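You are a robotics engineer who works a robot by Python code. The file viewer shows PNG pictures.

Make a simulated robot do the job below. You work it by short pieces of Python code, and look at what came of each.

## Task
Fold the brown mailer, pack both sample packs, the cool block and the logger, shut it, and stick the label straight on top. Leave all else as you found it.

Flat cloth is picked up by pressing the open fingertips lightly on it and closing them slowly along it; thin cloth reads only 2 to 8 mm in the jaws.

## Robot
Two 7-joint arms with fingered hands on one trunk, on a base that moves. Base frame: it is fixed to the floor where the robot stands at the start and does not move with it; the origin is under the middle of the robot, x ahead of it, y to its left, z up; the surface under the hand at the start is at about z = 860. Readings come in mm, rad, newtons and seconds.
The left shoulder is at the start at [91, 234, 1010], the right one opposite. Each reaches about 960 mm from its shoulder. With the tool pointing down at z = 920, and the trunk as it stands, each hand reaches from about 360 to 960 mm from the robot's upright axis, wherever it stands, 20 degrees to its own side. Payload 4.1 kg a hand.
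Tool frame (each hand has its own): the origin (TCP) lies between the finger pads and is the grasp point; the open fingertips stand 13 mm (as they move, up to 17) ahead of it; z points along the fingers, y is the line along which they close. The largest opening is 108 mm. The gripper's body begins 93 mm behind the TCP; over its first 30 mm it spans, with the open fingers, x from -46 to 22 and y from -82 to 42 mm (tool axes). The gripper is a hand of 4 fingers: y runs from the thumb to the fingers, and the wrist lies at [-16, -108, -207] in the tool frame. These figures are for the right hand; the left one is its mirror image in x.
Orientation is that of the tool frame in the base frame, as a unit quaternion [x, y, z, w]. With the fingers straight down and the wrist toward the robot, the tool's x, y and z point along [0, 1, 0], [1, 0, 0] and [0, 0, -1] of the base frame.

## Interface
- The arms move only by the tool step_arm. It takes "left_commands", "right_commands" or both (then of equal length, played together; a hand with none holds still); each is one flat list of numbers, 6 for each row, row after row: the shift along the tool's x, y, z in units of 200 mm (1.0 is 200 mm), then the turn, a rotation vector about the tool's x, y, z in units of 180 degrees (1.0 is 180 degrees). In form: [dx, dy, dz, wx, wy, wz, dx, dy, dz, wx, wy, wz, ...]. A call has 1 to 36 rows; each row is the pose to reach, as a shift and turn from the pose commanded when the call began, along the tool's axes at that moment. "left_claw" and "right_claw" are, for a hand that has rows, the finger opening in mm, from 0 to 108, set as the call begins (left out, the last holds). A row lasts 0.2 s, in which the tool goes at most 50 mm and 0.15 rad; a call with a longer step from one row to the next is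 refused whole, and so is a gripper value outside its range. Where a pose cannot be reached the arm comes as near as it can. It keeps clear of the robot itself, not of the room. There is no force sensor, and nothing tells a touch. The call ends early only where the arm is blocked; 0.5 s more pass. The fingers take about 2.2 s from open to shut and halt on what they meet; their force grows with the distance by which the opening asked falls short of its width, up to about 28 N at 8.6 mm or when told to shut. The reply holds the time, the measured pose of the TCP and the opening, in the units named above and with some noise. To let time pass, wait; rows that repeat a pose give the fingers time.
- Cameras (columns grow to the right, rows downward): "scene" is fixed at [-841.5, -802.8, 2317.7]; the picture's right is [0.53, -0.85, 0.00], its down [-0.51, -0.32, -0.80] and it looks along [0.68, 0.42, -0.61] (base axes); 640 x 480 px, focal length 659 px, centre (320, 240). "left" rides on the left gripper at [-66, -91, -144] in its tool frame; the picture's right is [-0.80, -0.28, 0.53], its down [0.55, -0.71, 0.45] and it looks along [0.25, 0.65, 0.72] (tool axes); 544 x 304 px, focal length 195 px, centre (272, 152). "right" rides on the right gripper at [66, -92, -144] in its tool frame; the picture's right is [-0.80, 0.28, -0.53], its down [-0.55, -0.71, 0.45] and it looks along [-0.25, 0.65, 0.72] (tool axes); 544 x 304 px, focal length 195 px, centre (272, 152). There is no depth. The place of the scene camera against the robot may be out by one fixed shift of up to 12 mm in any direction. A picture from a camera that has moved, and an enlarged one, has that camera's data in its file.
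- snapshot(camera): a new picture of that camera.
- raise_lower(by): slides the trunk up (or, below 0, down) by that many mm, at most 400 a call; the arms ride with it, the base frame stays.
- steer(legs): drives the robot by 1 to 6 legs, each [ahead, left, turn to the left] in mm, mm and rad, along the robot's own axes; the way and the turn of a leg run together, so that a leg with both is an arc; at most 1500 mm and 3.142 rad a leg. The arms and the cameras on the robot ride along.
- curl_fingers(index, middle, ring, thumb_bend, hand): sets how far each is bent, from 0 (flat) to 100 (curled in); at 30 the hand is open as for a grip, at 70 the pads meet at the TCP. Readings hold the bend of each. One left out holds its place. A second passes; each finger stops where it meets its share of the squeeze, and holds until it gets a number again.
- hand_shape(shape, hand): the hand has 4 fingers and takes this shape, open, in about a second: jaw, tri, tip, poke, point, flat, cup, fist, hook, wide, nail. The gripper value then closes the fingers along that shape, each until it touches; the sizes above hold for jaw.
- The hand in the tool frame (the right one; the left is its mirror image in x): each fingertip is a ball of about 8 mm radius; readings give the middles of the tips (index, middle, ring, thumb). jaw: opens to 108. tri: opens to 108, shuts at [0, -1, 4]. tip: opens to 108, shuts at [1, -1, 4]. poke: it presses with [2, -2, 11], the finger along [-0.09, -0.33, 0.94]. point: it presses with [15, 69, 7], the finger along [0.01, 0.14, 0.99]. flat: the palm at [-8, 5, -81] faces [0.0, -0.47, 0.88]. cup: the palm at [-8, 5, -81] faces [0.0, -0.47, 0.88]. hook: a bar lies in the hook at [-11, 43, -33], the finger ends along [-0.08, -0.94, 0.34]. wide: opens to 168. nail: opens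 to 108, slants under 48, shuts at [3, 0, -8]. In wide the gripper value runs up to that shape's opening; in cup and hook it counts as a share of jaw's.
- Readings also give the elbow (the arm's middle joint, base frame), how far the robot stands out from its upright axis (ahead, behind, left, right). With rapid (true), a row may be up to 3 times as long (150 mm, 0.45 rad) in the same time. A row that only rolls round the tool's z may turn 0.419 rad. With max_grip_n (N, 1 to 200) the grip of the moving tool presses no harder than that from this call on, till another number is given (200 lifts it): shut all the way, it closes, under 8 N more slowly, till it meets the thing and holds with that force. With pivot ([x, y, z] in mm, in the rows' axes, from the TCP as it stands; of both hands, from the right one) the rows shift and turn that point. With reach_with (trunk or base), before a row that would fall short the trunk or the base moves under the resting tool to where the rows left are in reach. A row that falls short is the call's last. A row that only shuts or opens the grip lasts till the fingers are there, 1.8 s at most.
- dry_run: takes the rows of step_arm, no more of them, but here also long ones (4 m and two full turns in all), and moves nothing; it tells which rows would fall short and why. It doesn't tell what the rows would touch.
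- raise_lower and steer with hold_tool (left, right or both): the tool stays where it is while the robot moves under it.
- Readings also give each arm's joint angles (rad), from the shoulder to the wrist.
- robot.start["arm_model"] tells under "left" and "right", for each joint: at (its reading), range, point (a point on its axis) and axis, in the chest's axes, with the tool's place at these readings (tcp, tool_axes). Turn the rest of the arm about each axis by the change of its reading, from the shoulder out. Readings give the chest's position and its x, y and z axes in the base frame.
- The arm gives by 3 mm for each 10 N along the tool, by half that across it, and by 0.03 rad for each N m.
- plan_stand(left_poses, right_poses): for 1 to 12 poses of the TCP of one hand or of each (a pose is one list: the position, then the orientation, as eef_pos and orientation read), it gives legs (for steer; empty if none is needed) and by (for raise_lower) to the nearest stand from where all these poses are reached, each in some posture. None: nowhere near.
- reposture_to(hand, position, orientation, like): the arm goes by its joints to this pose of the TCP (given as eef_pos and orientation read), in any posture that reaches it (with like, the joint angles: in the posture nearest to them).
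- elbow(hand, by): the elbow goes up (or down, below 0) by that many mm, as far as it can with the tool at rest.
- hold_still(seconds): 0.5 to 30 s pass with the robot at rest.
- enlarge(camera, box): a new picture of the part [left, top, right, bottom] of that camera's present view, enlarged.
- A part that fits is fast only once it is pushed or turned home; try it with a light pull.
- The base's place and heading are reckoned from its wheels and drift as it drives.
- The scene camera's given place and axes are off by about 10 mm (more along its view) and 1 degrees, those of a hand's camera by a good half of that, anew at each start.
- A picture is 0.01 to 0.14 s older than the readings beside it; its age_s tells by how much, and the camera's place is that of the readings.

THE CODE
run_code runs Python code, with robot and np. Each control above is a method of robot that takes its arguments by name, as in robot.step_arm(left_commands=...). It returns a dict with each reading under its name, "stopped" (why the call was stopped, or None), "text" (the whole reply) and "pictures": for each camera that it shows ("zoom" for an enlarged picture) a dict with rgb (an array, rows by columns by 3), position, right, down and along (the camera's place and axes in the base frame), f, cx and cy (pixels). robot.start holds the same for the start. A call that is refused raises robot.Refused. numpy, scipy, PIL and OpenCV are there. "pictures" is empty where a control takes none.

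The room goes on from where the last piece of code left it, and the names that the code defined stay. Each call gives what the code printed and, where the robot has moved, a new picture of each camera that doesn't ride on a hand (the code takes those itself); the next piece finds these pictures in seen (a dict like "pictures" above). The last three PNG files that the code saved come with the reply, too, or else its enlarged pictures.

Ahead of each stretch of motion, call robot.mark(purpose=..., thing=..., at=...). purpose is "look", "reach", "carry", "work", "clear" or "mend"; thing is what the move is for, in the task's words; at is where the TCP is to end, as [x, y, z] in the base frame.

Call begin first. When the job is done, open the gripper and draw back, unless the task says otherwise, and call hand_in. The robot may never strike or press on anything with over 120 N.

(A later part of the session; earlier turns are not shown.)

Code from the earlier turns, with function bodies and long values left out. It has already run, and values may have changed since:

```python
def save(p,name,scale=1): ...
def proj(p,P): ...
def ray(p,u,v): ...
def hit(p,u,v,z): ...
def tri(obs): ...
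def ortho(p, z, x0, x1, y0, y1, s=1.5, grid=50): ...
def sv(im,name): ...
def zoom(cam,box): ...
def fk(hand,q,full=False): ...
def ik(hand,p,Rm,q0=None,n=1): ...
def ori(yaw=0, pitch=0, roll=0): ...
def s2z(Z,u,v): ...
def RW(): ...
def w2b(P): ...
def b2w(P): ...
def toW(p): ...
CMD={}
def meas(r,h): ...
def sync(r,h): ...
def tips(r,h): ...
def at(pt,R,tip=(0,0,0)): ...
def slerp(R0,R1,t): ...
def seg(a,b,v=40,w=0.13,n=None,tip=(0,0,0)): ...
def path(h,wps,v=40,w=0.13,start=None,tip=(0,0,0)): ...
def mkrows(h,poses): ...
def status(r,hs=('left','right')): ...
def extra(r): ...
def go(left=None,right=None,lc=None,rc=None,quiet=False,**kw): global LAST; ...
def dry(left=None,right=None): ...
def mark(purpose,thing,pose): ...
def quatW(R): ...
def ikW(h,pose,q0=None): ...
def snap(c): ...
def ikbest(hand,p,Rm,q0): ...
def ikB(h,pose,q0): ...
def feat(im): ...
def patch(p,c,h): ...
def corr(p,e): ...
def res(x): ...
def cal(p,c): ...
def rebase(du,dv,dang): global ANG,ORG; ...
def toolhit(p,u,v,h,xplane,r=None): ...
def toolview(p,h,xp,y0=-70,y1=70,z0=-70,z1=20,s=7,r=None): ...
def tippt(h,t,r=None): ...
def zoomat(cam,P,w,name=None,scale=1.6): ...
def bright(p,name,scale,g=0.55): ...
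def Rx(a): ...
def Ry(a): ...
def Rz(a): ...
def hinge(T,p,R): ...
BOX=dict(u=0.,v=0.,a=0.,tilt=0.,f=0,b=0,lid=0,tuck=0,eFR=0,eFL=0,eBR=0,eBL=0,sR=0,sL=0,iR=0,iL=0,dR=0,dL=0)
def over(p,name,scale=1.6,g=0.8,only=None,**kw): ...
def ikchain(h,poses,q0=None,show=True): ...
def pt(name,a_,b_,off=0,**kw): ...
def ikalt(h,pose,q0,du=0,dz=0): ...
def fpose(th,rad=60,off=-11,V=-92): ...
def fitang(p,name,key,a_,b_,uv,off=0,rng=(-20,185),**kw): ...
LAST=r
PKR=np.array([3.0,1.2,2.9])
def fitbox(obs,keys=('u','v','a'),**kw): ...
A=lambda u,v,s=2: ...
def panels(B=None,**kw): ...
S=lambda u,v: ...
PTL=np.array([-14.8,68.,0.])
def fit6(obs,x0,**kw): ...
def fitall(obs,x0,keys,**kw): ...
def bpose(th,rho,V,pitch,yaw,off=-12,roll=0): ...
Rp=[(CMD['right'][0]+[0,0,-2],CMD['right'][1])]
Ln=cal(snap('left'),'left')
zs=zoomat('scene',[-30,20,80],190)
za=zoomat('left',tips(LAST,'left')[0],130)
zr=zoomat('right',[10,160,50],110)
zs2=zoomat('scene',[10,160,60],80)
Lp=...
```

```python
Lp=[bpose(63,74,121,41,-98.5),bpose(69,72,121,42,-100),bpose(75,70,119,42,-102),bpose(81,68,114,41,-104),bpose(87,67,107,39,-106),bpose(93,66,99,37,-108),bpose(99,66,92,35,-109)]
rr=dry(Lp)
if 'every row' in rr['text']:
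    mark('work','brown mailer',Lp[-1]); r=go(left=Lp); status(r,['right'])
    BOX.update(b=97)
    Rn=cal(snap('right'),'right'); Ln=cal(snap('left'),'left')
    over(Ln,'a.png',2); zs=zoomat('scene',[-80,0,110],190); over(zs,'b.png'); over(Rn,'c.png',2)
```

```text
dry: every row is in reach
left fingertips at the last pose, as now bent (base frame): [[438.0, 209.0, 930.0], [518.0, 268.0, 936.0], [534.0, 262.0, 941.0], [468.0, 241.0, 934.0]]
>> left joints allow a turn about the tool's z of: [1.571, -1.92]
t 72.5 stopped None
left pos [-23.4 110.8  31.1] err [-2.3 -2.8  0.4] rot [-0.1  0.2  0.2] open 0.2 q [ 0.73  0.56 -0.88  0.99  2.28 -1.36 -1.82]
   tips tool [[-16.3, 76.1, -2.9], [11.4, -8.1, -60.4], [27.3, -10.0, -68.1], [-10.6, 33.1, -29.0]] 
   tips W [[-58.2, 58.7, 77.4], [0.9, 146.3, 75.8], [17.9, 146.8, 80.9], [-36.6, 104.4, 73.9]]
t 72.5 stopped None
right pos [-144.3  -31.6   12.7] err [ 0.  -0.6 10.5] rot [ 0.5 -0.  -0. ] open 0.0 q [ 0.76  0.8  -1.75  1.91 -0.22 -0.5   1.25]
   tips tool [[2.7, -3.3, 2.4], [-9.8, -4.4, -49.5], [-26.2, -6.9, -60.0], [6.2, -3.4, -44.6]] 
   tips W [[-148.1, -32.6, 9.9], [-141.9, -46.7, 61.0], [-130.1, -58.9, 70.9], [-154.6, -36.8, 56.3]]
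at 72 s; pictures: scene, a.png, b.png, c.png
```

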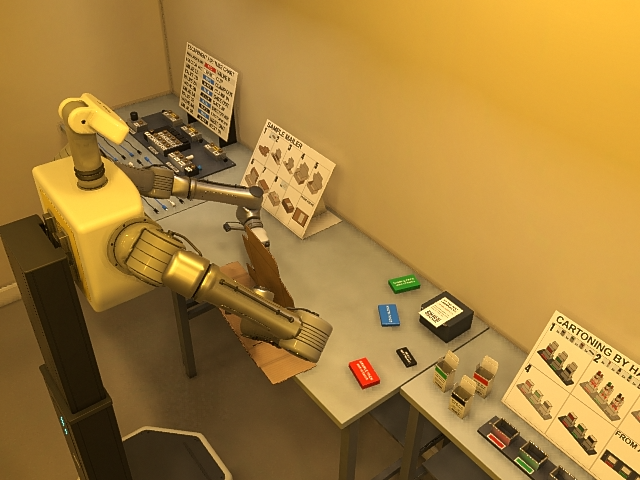

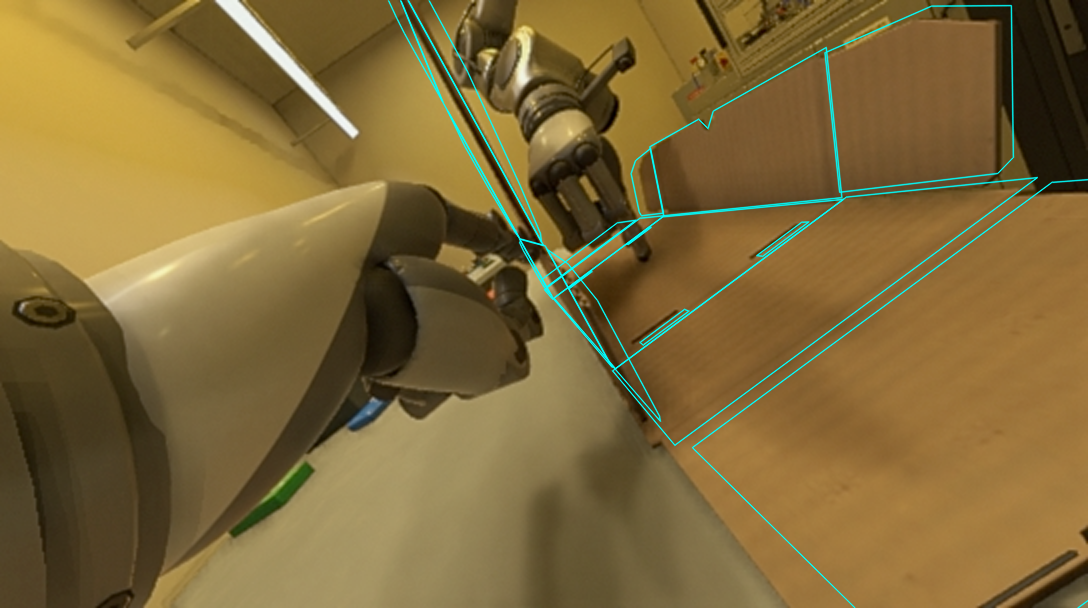

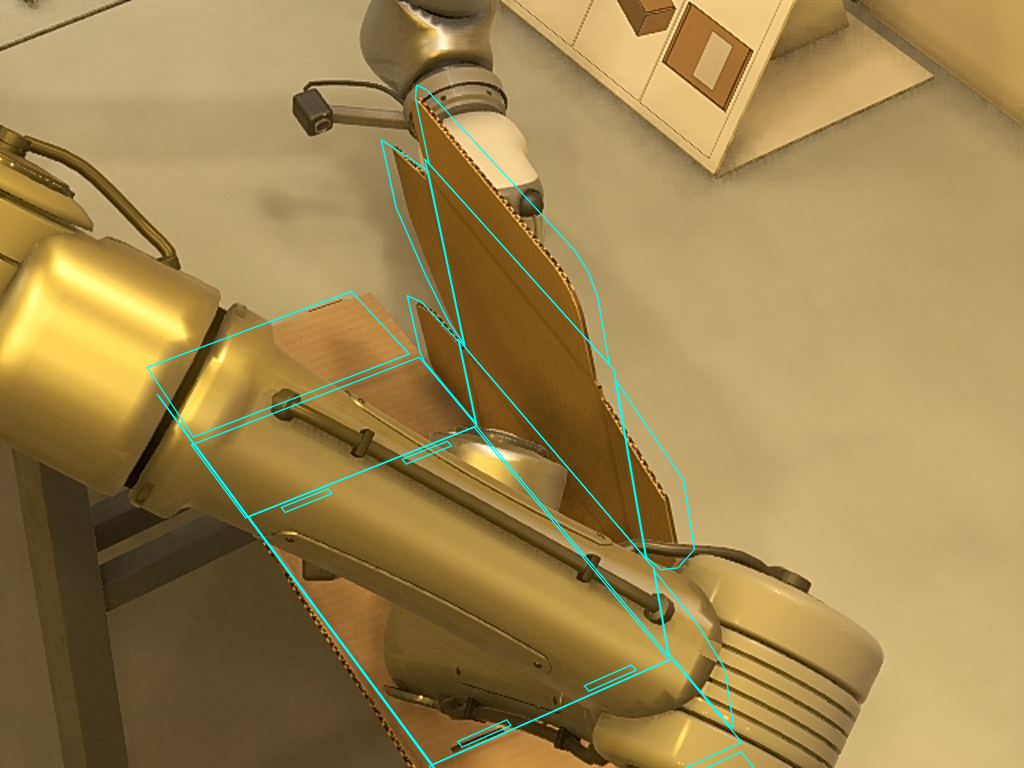

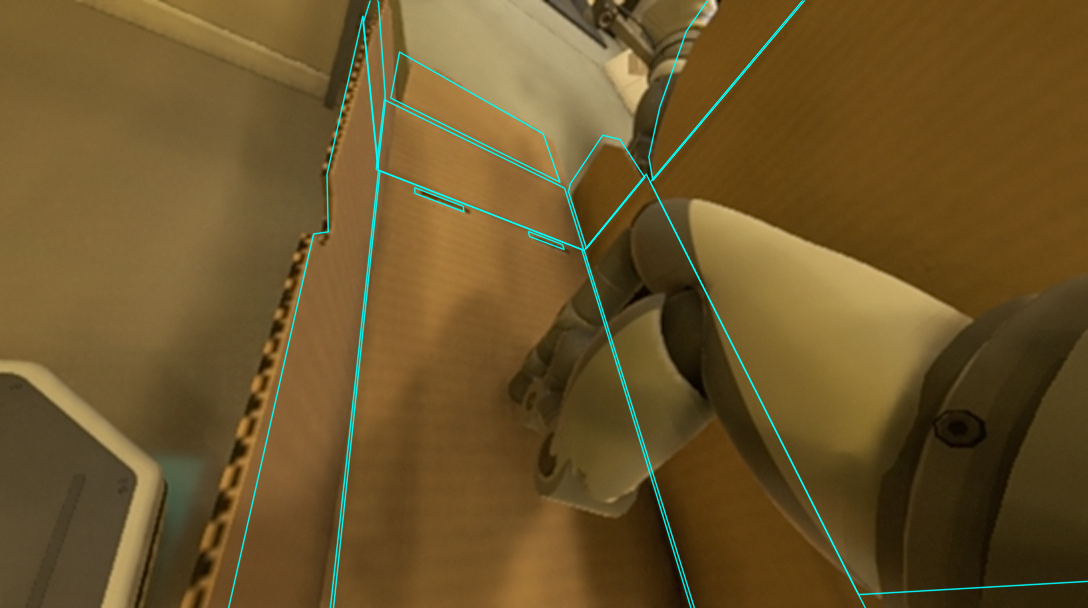

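```python
x=fitall([(Ln,'base',40.5,111,A(658,328)),(Ln,'base',-40.5,111,A(779,241)),(Rn,'base',40.5,111,A(553,242)),(Rn,'base',-40.5,111,A(444,201)),(zs,'iL',71,272,S(373,291)),(zs,'base',-40.5,-111,S(483,735)),(zs,'dL',271,172,S(394,149)),(zs,'dR',271,-172,S(668,495)),(zs,'eBL',133,186.5,S(417,305)),(Rn,'f',-151,11.5,A(330,165)),(Rn,'f',-151,-11.5,A(306,238))],[-137,-16,0,0,0,-4],['f','b','dL','eBL'],lid=0)
BOX.update(u=x[0],v=x[1],a=x[5],f=x[6],b=x[7])
def rotV(P,th,about=None):
    # turn a pose with the back wall about its crease by th degrees
    T0=panels(b=0)['b'][0]; T1=panels(b=th)['b'][0]; M=T1@np.linalg.inv(T0)
    return (M[:3,:3]@P[0]+M[:3,3],M[:3,:3]@P[1])
def b2pose(th,rho,V,off=-11.5):
    if th<=90: R=ori(BOX['a']-90-22,34+ (th-55)/35*2)
    else: R=rotV((np.zeros(3),ori(BOX['a']-90-22,36)),(th-90)*0.9)[1]
    return at(pt('b',76+rho,V,off,b=th),R,PTL)
for dz in(-100,-150):
  print(dz); q=LAST['left_joint angles']
  for P in [b2pose(55,68,90,-28),b2pose(55,68,0,-28),b2pose(70,70,0),b2pose(90,70,0),b2pose(115,66,0),b2pose(142,60,0)]:
    q,e,mg=ikalt('left',P,q,0,dz); print('   ',P[0].round(),'e%.0f m %.2f j%d'%(e,mg.min(),mg.argmin()+1),q.round(1),'wrist',(P[0]+P[1]@[16,-108,-207]).round(),'cam',(P[0]+P[1]@[-66,-91,-144]).round(),'thumbMCP',(P[0]+P[1]@[-10,-27,-33]).round())
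```

```text
[-140.4  -21.2   -1.3   -0.     1.1   -7.5] {'f': np.float64(66.3), 'b': np.float64(99.1), 'dL': np.float64(-3.2), 'eBL': np.float64(0.9)} res [1.8 2.5 3.7 1.7 2.7 2.6 2.6 0.9 1.7 1.5 1.9]
-100
    [50. 92.  4.] e5 m 0.17 j6 [ 1.   0.2 -0.3  0.4  1.6 -1.8 -1.9] wrist [165. 262. 115.] cam [ 69. 260.  72.] thumbMCP [ 61. 132.  16.]
    [38.  2.  4.] e1 m 0.29 j6 [ 1.   0.1 -0.4  0.4  1.7 -1.7 -1.9] wrist [153. 173. 115.] cam [ 57. 171.  72.] thumbMCP [49. 43. 16.]
    [11.  5. 25.] e0 m 0.35 j6 [ 0.8  0.2 -0.4  0.9  1.8 -1.7 -1.6] wrist [127. 178. 133.] cam [ 31. 175.  91.] thumbMCP [22. 46. 37.]
    [-13.   8.  33.] e0 m 0.37 j6 [ 0.7  0.3 -0.4  1.1  1.8 -1.6 -1.5] wrist [104. 182. 137.] cam [  8. 178.  96.] thumbMCP [-1. 49. 43.]
    [-29.  10.  44.] e0 m 0.52 j6 [ 0.6  0.4 -0.4  1.6  1.7 -1.5 -1.6] wrist [ 42. 190. 176.] cam [-32. 183. 101.] thumbMCP [-22.  51.  56.]
    [-46.  12.  47.] e0 m 0.65 j4 [ 0.4  0.4 -0.4  1.9  1.5 -1.3 -1.8] wrist [-33. 200. 186.] cam [-71. 188.  89.] thumbMCP [-44.  54.  59.]
-150
    [50. 92.  4.] e0 m 0.35 j6 [ 1.   0.4 -0.9  0.7  2.3 -1.7 -1.8] wrist [165. 262. 115.] cam [ 69. 260.  72.] thumbMCP [ 61. 132.  16.]
    [38.  2.  4.] e0 m 0.50 j6 [ 1.1  0.4 -0.9  0.8  2.3 -1.5 -1.7] wrist [153. 173. 115.] cam [ 57. 171.  72.] thumbMCP [49. 43. 16.]
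    [11.  5. 25.] e0 m 0.53 j5 [ 1.   0.5 -0.9  1.1  2.3 -1.4 -1.6] wrist [127. 178. 133.] cam [ 31. 175.  91.] thumbMCP [22. 46. 37.]
    [-13.   8.  33.] e0 m 0.51 j5 [ 1.   0.5 -0.9  1.2  2.4 -1.3 -1.5] wrist [104. 182. 137.] cam [  8. 178.  96.] thumbMCP [-1. 49. 43.]
    [-29.  10.  44.] e0 m 0.71 j5 [ 0.9  0.7 -0.9  1.6  2.2 -1.1 -1.6] wrist [ 42. 190. 176.] cam [-32. 183. 101.] thumbMCP [-22.  51.  56.]
    [-46.  12.  47.] e0 m 0.55 j4 [ 0.7  0.8 -0.9  2.   1.8 -0.8 -1.7] wrist [-33. 200. 186.] cam [-71. 188.  89.] thumbMCP [-44.  54.  59.]
at 72 s; pictures: none, as the robot has not moved
```

```python
mark('work','brown mailer',CMD['left'])
r=robot.raise_lower(by=-130,hold_tool='both'); LAST=r; extra(r); status(r)
ya=BOX['a']-90
Lp=[bpose(90,67,98,35,ya-12),bpose(80,68,98,34,ya-13),bpose(70,70,98,33,ya-14),bpose(61,72,98,31,ya-15),bpose(55,72,98,30,ya-15,off=-18),bpose(52,72,98,29,ya-15,off=-24)]
mark('clear','brown mailer',Lp[-1]); r=go(left=Lp); status(r,['right'])
BOX.update(b=56)
Rn=cal(snap('right'),'right'); Ln=cal(snap('left'),'left')
over(Ln,'a.png',2); zs=zoomat('scene',[-30,20,80],190); over(zs,'b.png'); over(Rn,'c.png',2)
```

```text
t 75.1 stopped None
left pos [-24.1 109.8  34.6] err [-3.1 -3.8  3.9] rot [-0.6  0.7  0.1] open 0.2 q [ 0.78  0.78 -0.87  1.41  2.37 -1.23 -1.55]
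   tips tool [[-14.6, 69.7, -0.6], [11.4, -8.1, -60.4], [27.3, -10.0, -68.1], [-10.6, 33.1, -29.0]] 
   tips W [[-55.8, 61.3, 76.0], [0.6, 145.7, 78.7], [17.6, 146.2, 83.7], [-37.0, 103.8, 77.6]]
right pos [-144.2  -29.8   14.3] err [ 0.1  1.1 12.1] rot [ 0.8 -0.4  0.1] open 0.0 q [ 1.02  0.93 -1.81  2.25 -0.03 -0.66  1.25]
   tips tool [[2.1, 3.0, 3.5], [-9.8, -4.4, -49.5], [-26.2, -6.9, -60.0], [6.2, -3.4, -44.6]] 
   tips W [[-144.1, -25.8, 11.3], [-142.1, -45.2, 62.5], [-130.3, -57.4, 72.5], [-154.8, -35.3, 57.9]]
>> left joints allow a turn about the tool's z of: [1.571, -1.222]
t 76.8 stopped None
left pos [ 46.  106.1  11.5] err [-1.7 -0.8  0.6] rot [-0.1  0.  -0.3] open 103.6 q [ 0.93  0.6  -0.88  1.03  2.25 -1.42 -1.63]
   tips tool [[-14.6, 65.6, 0.4], [11.4, -8.1, -60.4], [27.3, -10.0, -68.1], [-10.6, 33.1, -29.0]] 
   tips W [[10.3, 58.8, 43.0], [70.7, 135.3, 60.3], [87.4, 134.1, 66.2], [30.5, 96.6, 52.9]]
t 76.8 stopped None
right pos [-142.8  -28.6   12.5] err [ 1.5  2.3 10.3] rot [ 0.7 -0.3  0.1] open 0.0 q [ 1.01  0.93 -1.81  2.25 -0.04 -0.67  1.26]
   tips tool [[2.3, -2.1, 1.8], [-9.8, -4.4, -49.5], [-26.2, -6.9, -60.0], [6.2, -3.4, -44.6]] 
   tips W [[-145.7, -28.9, 10.4], [-140.6, -43.9, 60.7], [-128.8, -56.0, 70.7], [-153.3, -34.0, 56.1]]
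at 77 s; pictures: scene, a.png, b.png, c.png
```

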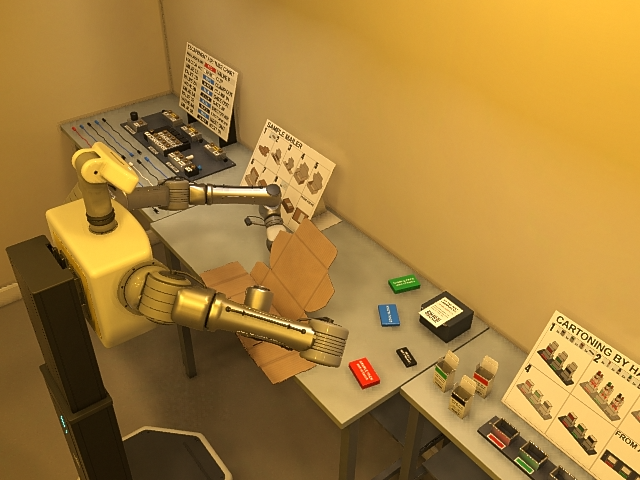

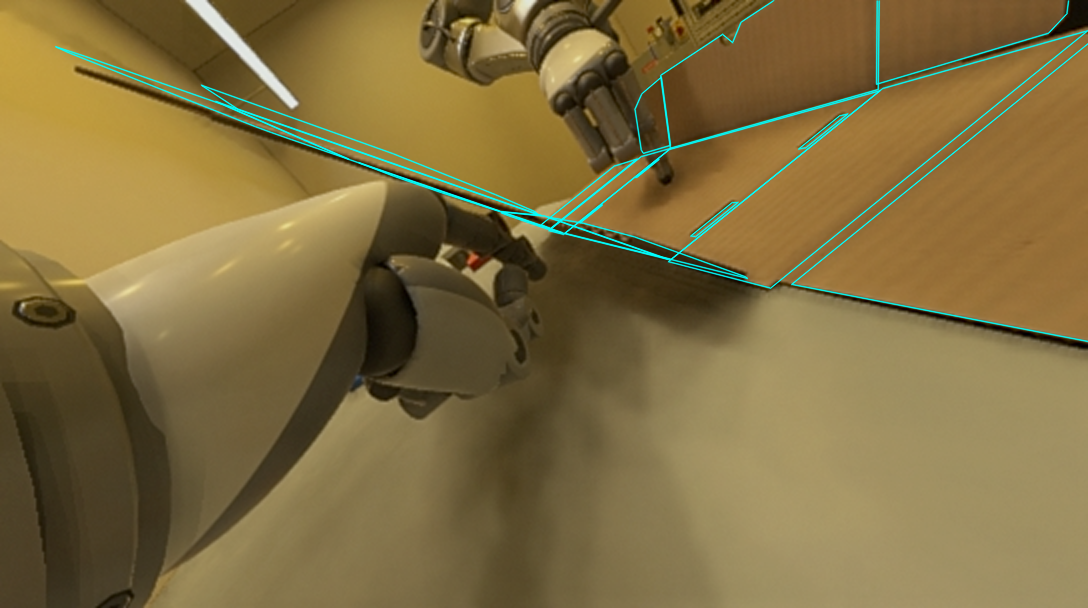

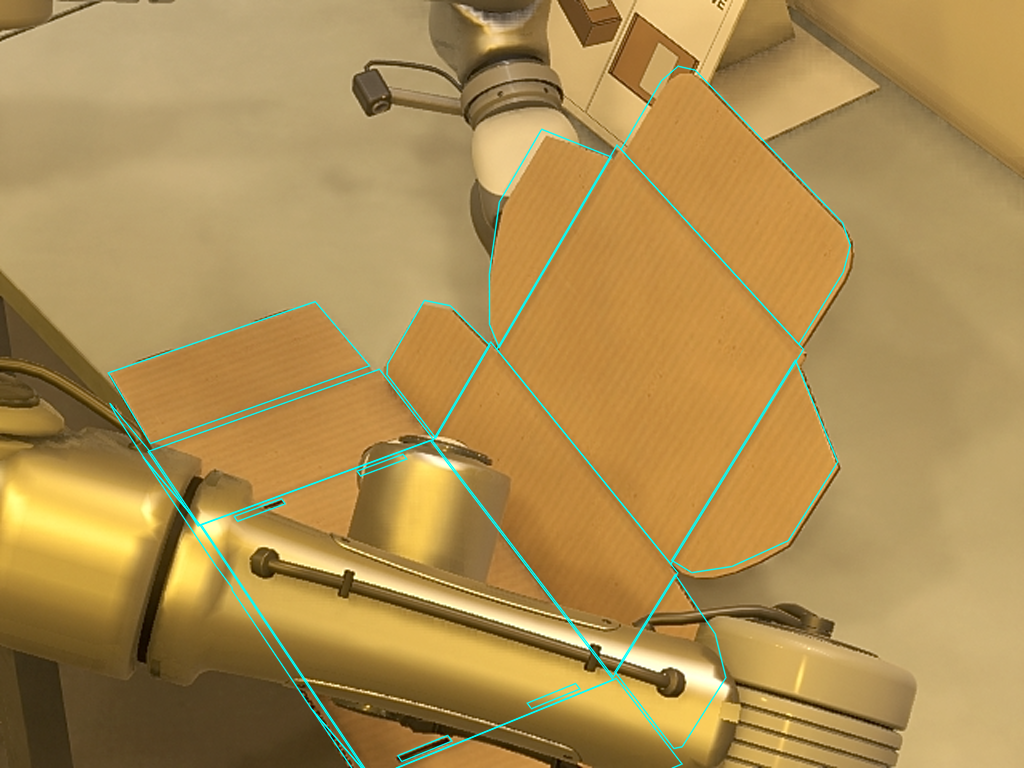

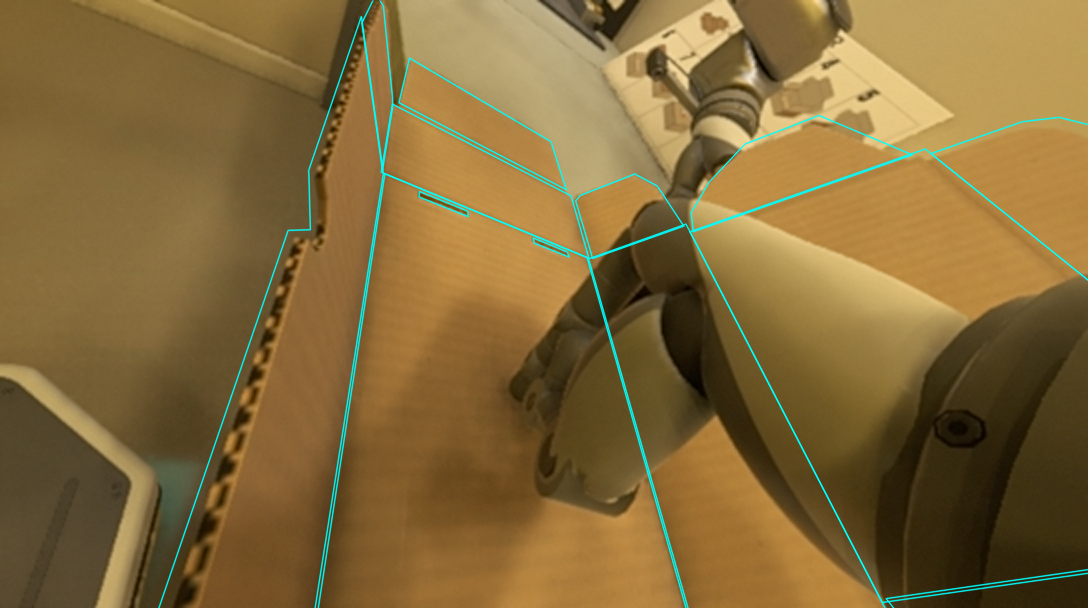

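```python
BOX.update(b=55,f=69,u=-140,v=-21.5,a=-7.5)
Rh=ori(BOX['a']+90,20); H=pt('iR',28,-230,9.5)
c=CMD['right']; cp=c[0]+c[1]@PKR
Rp=path('right',[at(cp+[0,0,14],c[1],PKR)+(7,),at(cp+[2,-30,38],ori(62,10),PKR),at(H+[0,20,28],Rh,PKR),at(H+[0,0,7],Rh,PKR),at(H+[0,0,-12],Rh,PKR)+(5,)],v=30,tip=PKR)
def b2pose(th,rho,V,off=-11,pitch=None):
    if th<=90: R=ori(BOX['a']-90-22,pitch if pitch is not None else 30+(th-55)/35*6)
    else: R=rotV((np.zeros(3),ori(BOX['a']-90-22,36)),(th-90)*0.9)[1]
    return at(pt('b',76+rho,V,off,b=th),R,PTL)
Lp=path('left',[b2pose(52,72,40,-25,29),b2pose(52,72,-45,-25,29)],v=14,tip=PTL)
rr=dry(Lp,Rp)
if 'every row' in rr['text']:
    mark('reach','brown mailer',Rp[-1]); r=go(left=Lp,right=Rp); print(b2w(r['left_elbow']),b2w(r['right_elbow']))
    Rn=cal(snap('right'),'right'); Ln=cal(snap('left'),'left')
    over(Ln,'a.png',2); zs=zoomat('scene',[-30,-20,80],210); over(zs,'b.png'); over(Rn,'c.png',2)
```

```text
dry: every row is in reach
left fingertips at the last pose, as now bent (base frame): [[432.0, 51.0, 903.0], [520.0, 94.0, 920.0], [534.0, 85.0, 925.0], [466.0, 76.0, 913.0]]
right fingertips at the last pose, as now bent (base frame): [[246.0, -65.0, 859.0], [249.0, -89.0, 907.0], [261.0, -102.0, 916.0], [235.0, -79.0, 902.0]]
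>> left joints allow a turn about the tool's z of: [0.349, -1.047]
>> right joints allow a turn about the tool's z of: [2.618, -4.363]
t 81.1 stopped None
left pos [ 33.2 -39.7  11.1] err [-2.7  0.3  0.8] rot [-0.1  0.2 -0.2] open 0.1 q [ 1.06  0.32 -0.93  0.87  2.19 -1.4  -1.62]
   tips tool [[-14.2, 67.7, -0.1], [11.4, -8.1, -60.4], [27.3, -10.0, -68.1], [-10.6, 33.1, -29.0]] 
   tips W [[-8.4, -84.1, 44.2], [61.2, -13.8, 59.9], [77.7, -16.9, 65.7], [16.7, -47.4, 52.6]]
right pos [-139.1 -255.9   12.4] err [ 0.5 -0.2 11.1] rot [0.6 0.1 0.1] open 0.0 q [ 0.88  1.4  -1.77  1.87 -0.04  0.55  0.8 ]
   tips tool [[3.4, -1.1, 3.0], [-9.8, -4.4, -49.5], [-26.2, -6.9, -60.0], [6.2, -3.4, -44.6]] 
   tips W [[-142.4, -255.4, 9.2], [-131.9, -278.5, 57.2], [-116.4, -286.6, 66.1], [-147.5, -273.8, 53.0]]
[-138.94221512  275.69672285  254.5       ] [-354.08211485 -577.03589265  390.5       ]
at 81 s; pictures: scene, a.png, b.png, c.png
```

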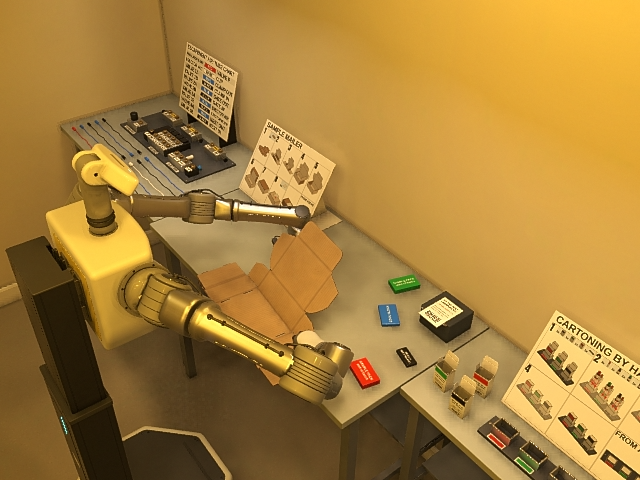

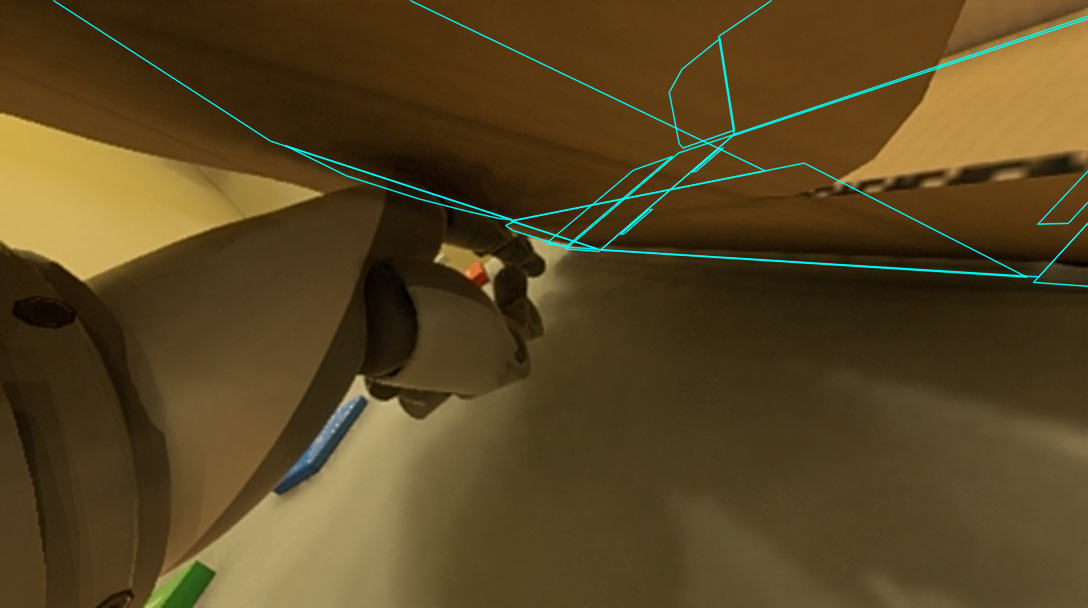

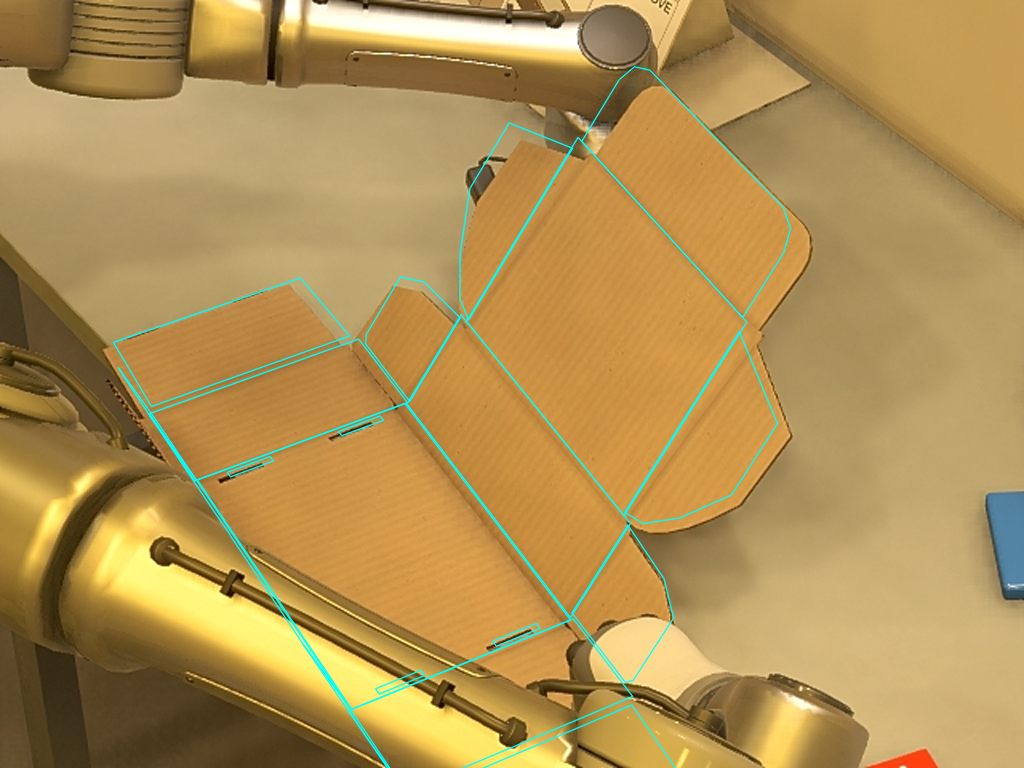

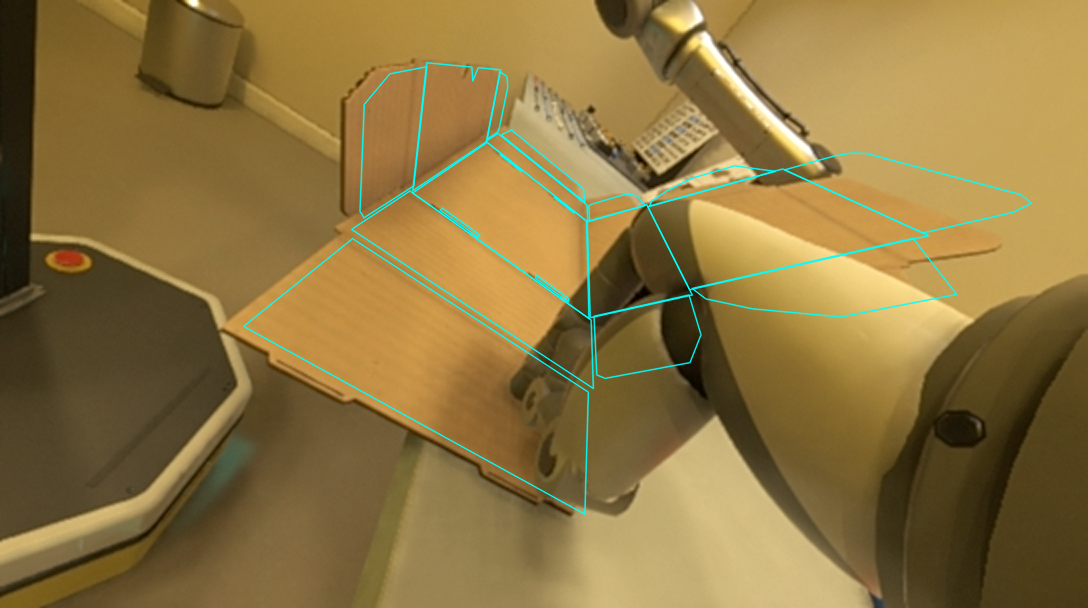

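```python
def fitflat(obs,keys,**kw):
    d=fitbox(obs,keys=('u','v','a')+tuple(keys),**kw); BOX.update(d); return d
fitflat([(zs,'base',40.5,111,S(350,431)),(zs,'base',-40.5,111,S(240,473)),(zs,'base',40.5,-111,S(508,640)),(zs,'iL',71,272,S(292,282)),(zs,'iL',-71,272,S(106,349)),(Rn,'iR',-71,-272,A(221,326)),(zs,'dR',271,-172,S(791,434)),(zs,'lid',301,-107,S(761,332)),(zs,'lid',301,107,S(585,158)),(zs,'b',151,-107,S(631,526))],['b','lid'])
Lp=[b2pose(56,72,-45,-17,30),b2pose(61,72,-45,-13,31)]+[b2pose(th,72,-45) for th in (68,75,82,89,96)]+[b2pose(103,70,-45),b2pose(110,69,-45),b2pose(117,67,-45),b2pose(124,65,-45)]
rr=dry(Lp)
if 'every row' in rr['text']:
    mark('work','brown mailer',Lp[-1]); r=go(left=Lp,right=[(CMD['right'][0]+[0,0,-2],CMD['right'][1])]); print(b2w(r['left_elbow']))
    BOX.update(b=123,lid=0)
    Rn=cal(snap('right'),'right'); Ln=cal(snap('left'),'left')
    over(Ln,'a.png',2); zs=zoomat('scene',[-120,-20,80],210); over(zs,'b.png'); over(Rn,'c.png',2)
```

```text
{'u': np.float64(-147.6), 'v': np.float64(-24.7), 'a': np.float64(-7.0), 'b': np.float64(43.1), 'lid': np.float64(9.9)} res [1.4 0.9 1.3 1.6 2.4 1.3 1.1 1.8 5.2 0.7]
dry: every row is in reach
left fingertips at the last pose, as now bent (base frame): [[341.0, 93.0, 924.0], [422.0, 142.0, 958.0], [433.0, 136.0, 971.0], [373.0, 121.0, 937.0]]
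>> left joints allow a turn about the tool's z of: [4.363, -0.698]
>> right joints allow a turn about the tool's z of: [2.618, -4.363]
t 83.8 stopped None
left pos [-51.1 -36.6  48.4] err [-2.3 -0.2  2.2] rot [-0.3  0.1  0.3] open 0.1 q [ 0.83  0.67 -0.99  1.78  1.96 -0.87 -1.6 ]
   tips tool [[-16.1, 69.7, 0.1], [11.4, -8.1, -60.4], [27.3, -10.0, -68.1], [-10.6, 33.1, -29.0]] 
   tips W [[-108.0, -76.4, 65.5], [-46.8, -1.9, 99.6], [-34.8, -3.5, 112.6], [-84.9, -37.5, 78.5]]
right pos [-138.4 -256.3   12.8] err [ 1.2 -0.6 13.5] rot [0.7 0.1 0.2] open 0.0 q [ 0.88  1.4  -1.76  1.86 -0.03  0.55  0.79]
   tips tool [[2.5, 1.9, 2.8], [-9.8, -4.4, -49.5], [-26.2, -6.9, -60.0], [6.2, -3.4, -44.6]] 
   tips W [[-140.5, -253.2, 10.9], [-131.2, -278.9, 57.5], [-115.7, -287.0, 66.4], [-146.8, -274.3, 53.4]]
[-204.96198896  422.11133777  230.4       ]
at 84 s; pictures: scene, a.png, b.png, c.png
```

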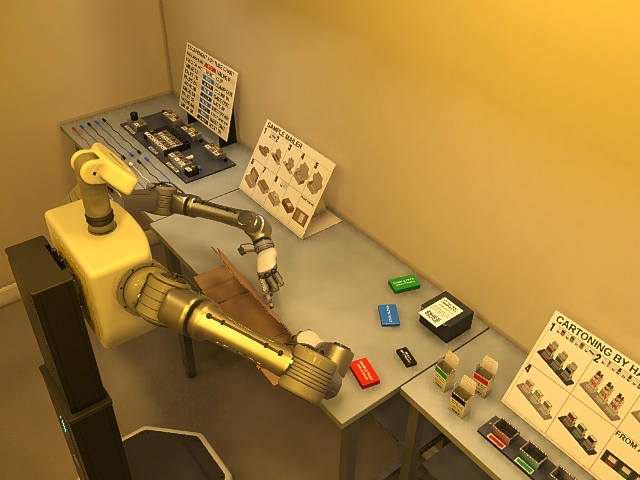

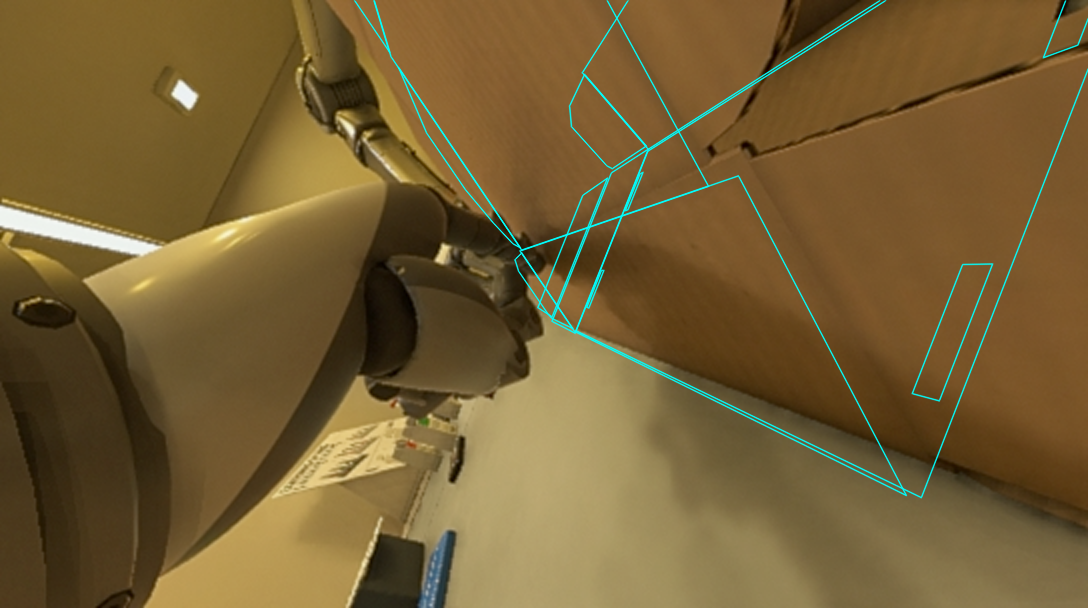

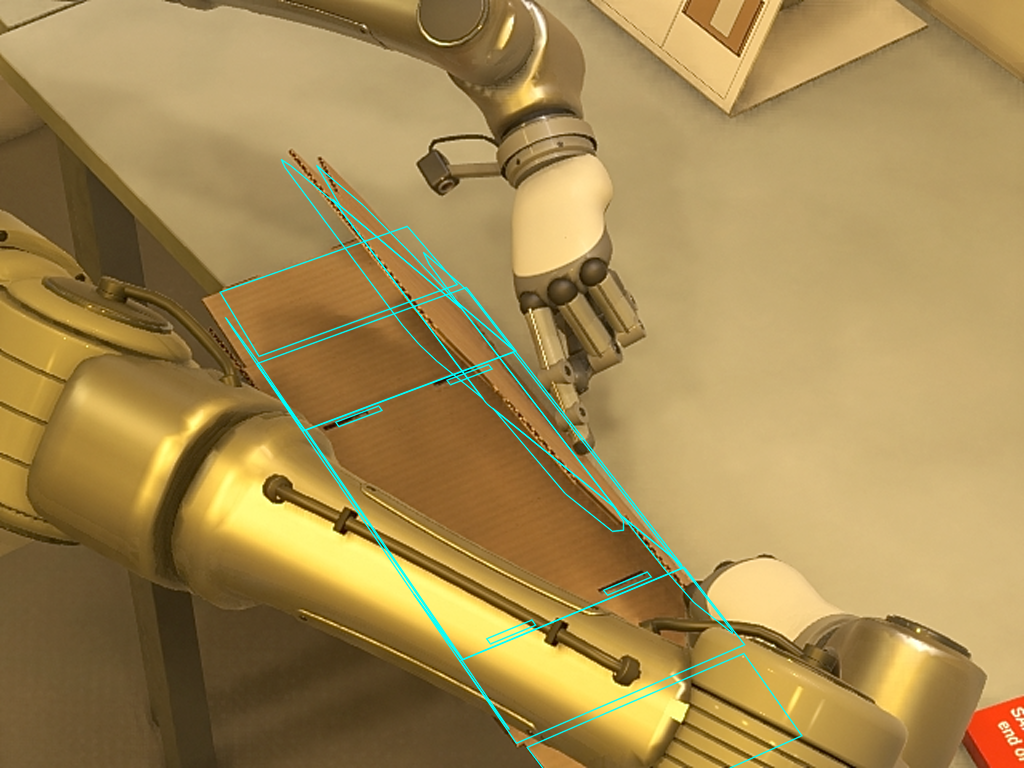

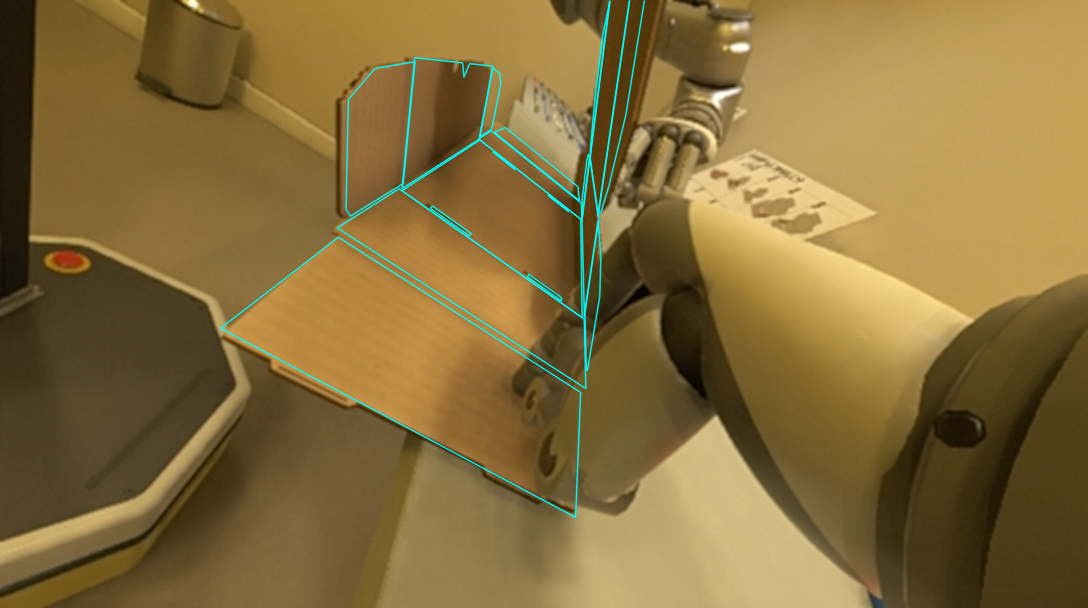

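```python
fitflat([(zs,'base',40.5,111,S(457,378)),(zs,'base',-40.5,111,S(346,421)),(zs,'base',40.5,-111,S(622,583)),(zs,'iL',-71,272,S(204,298)),(Rn,'iR',-71,-272,A(220,328)),(zs,'dL',271,172,S(320,158)),(Ln,'b',151,115,A(745,145)),(Ln,'lid',151,107,A(710,152))],['b'],lid=0)
Lp=[b2pose(128,65,-45),b2pose(134,64,-45),b2pose(139,63,-45),b2pose(143,62,-45),b2pose(147,62,-45)]
mark('work','brown mailer',Lp[-1]); r=go(left=Lp)
Rn=cal(snap('right'),'right'); Ln=cal(snap('left'),'left')
over(Ln,'a.png',2,b=140); zs=zoomat('scene',[-120,-20,80],210); over(zs,'b.png',b=140); over(Rn,'c.png',2,b=140)
```

```text
{'u': np.float64(-153.8), 'v': np.float64(-24.6), 'a': np.float64(-5.6), 'b': np.float64(118.5)} res [0.8 0.9 0.1 0.3 0.8 1.1 1.1 0.7]
>> left joints allow a turn about the tool's z of: [4.014, -1.745]
t 85.3 stopped None
left pos [-72.3 -33.   52.5] err [-1.4 -0.8  4.4] rot [-0.8  0.7  0.2] open 103.7 q [ 0.75  0.77 -1.1   2.06  1.55 -0.6  -1.56]
   tips tool [[-12.3, 67.0, -0.5], [11.4, -8.1, -60.4], [27.3, -10.0, -68.1], [-10.6, 33.1, -29.0]] 
   tips W [[-127.2, -73.3, 53.9], [-86.3, 4.0, 100.3], [-79.5, 3.2, 116.7], [-114.3, -33.8, 69.3]]
at 86 s; pictures: scene, a.png, b.png, c.png
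```

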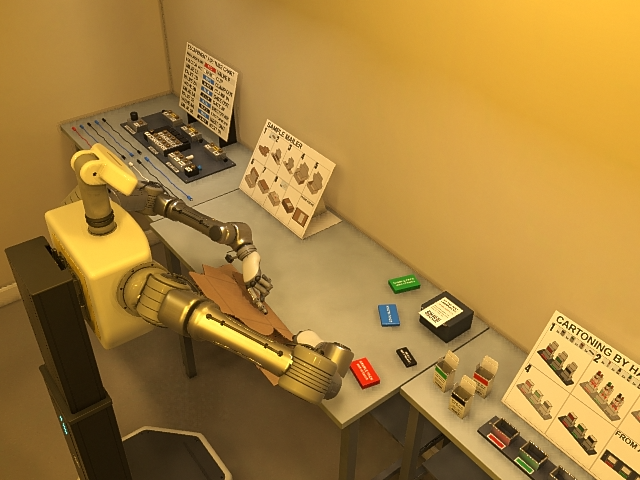

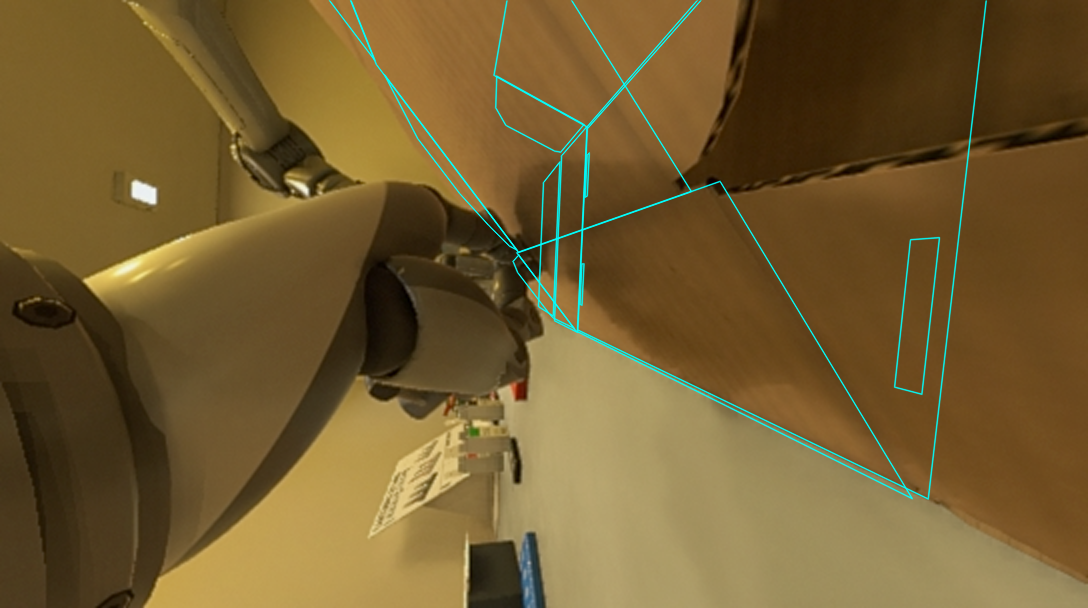

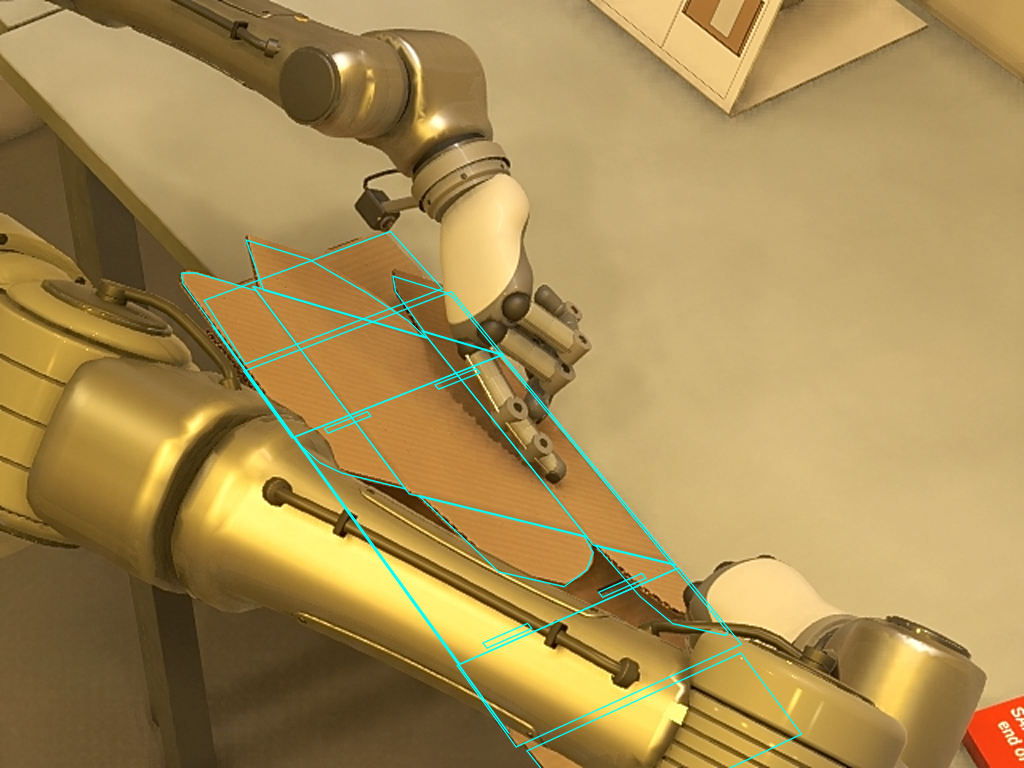

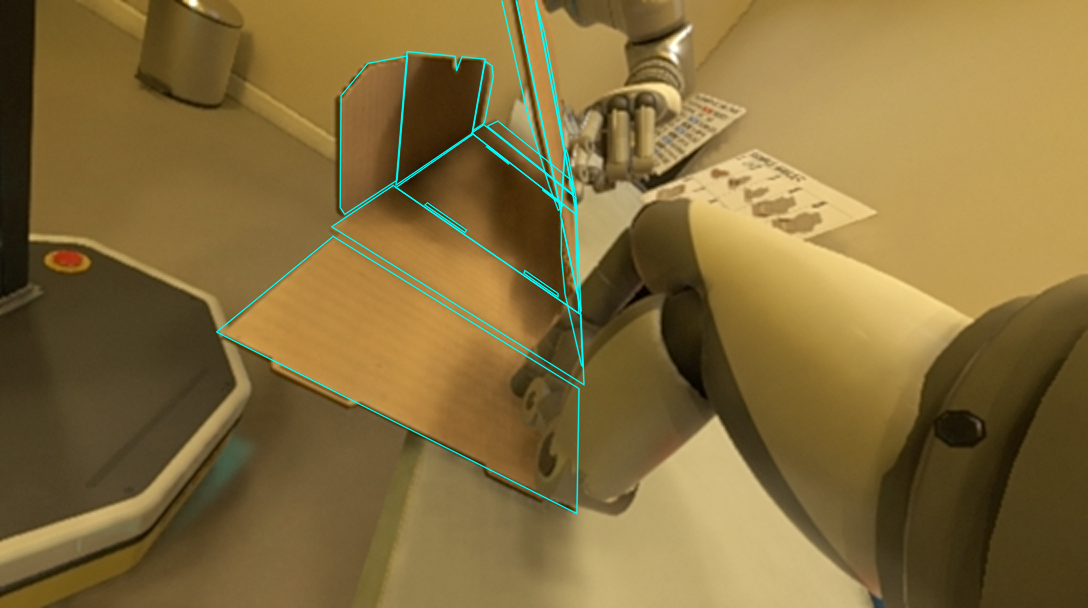

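```python
R_a=Rn
Lp=[b2pose(151,62,-45),b2pose(155,62,-45)]
r=go(left=Lp)
r=robot.hold_still(seconds=5); LAST=r; status(r,['left'])
Rn=cal(snap('right'),'right')
over(Rn,'c.png',2,b=140); zs=zoomat('scene',[-120,-20,80],210); over(zs,'b.png',b=140)
```

```text
>> left joints allow a turn about the tool's z of: [3.84, -1.745]
t 87.7 stopped None
left pos [-78.2 -33.3  54.9] err [-1.  -1.7  6.9] rot [-1.1  1.   0.1] open 103.7 q [ 0.7   0.78 -1.12  2.13  1.37 -0.54 -1.53]
   tips tool [[-12.3, 66.5, -0.4], [11.4, -8.1, -60.4], [27.3, -10.0, -68.1], [-10.6, 33.1, -29.0]] 
   tips W [[-132.4, -73.5, 50.4], [-97.9, 4.4, 100.0], [-93.1, 3.9, 117.1], [-121.9, -34.0, 66.6]]
t 92.8 stopped None
left pos [-78.3 -32.5  52.3] err [-1.1 -0.9  4.3] rot [-1.1  0.6  0.2] open 0.0 q [ 0.7   0.78 -1.12  2.13  1.35 -0.54 -1.52]
   tips tool [[-15.0, 66.8, 0.2], [11.4, -8.1, -60.4], [27.3, -10.0, -68.1], [-10.6, 33.1, -29.0]] 
   tips W [[-133.6, -72.2, 44.9], [-98.3, 5.2, 97.3], [-93.6, 4.7, 114.5], [-122.1, -33.2, 63.7]]
at 93 s; pictures: scene, c.png, b.png
```

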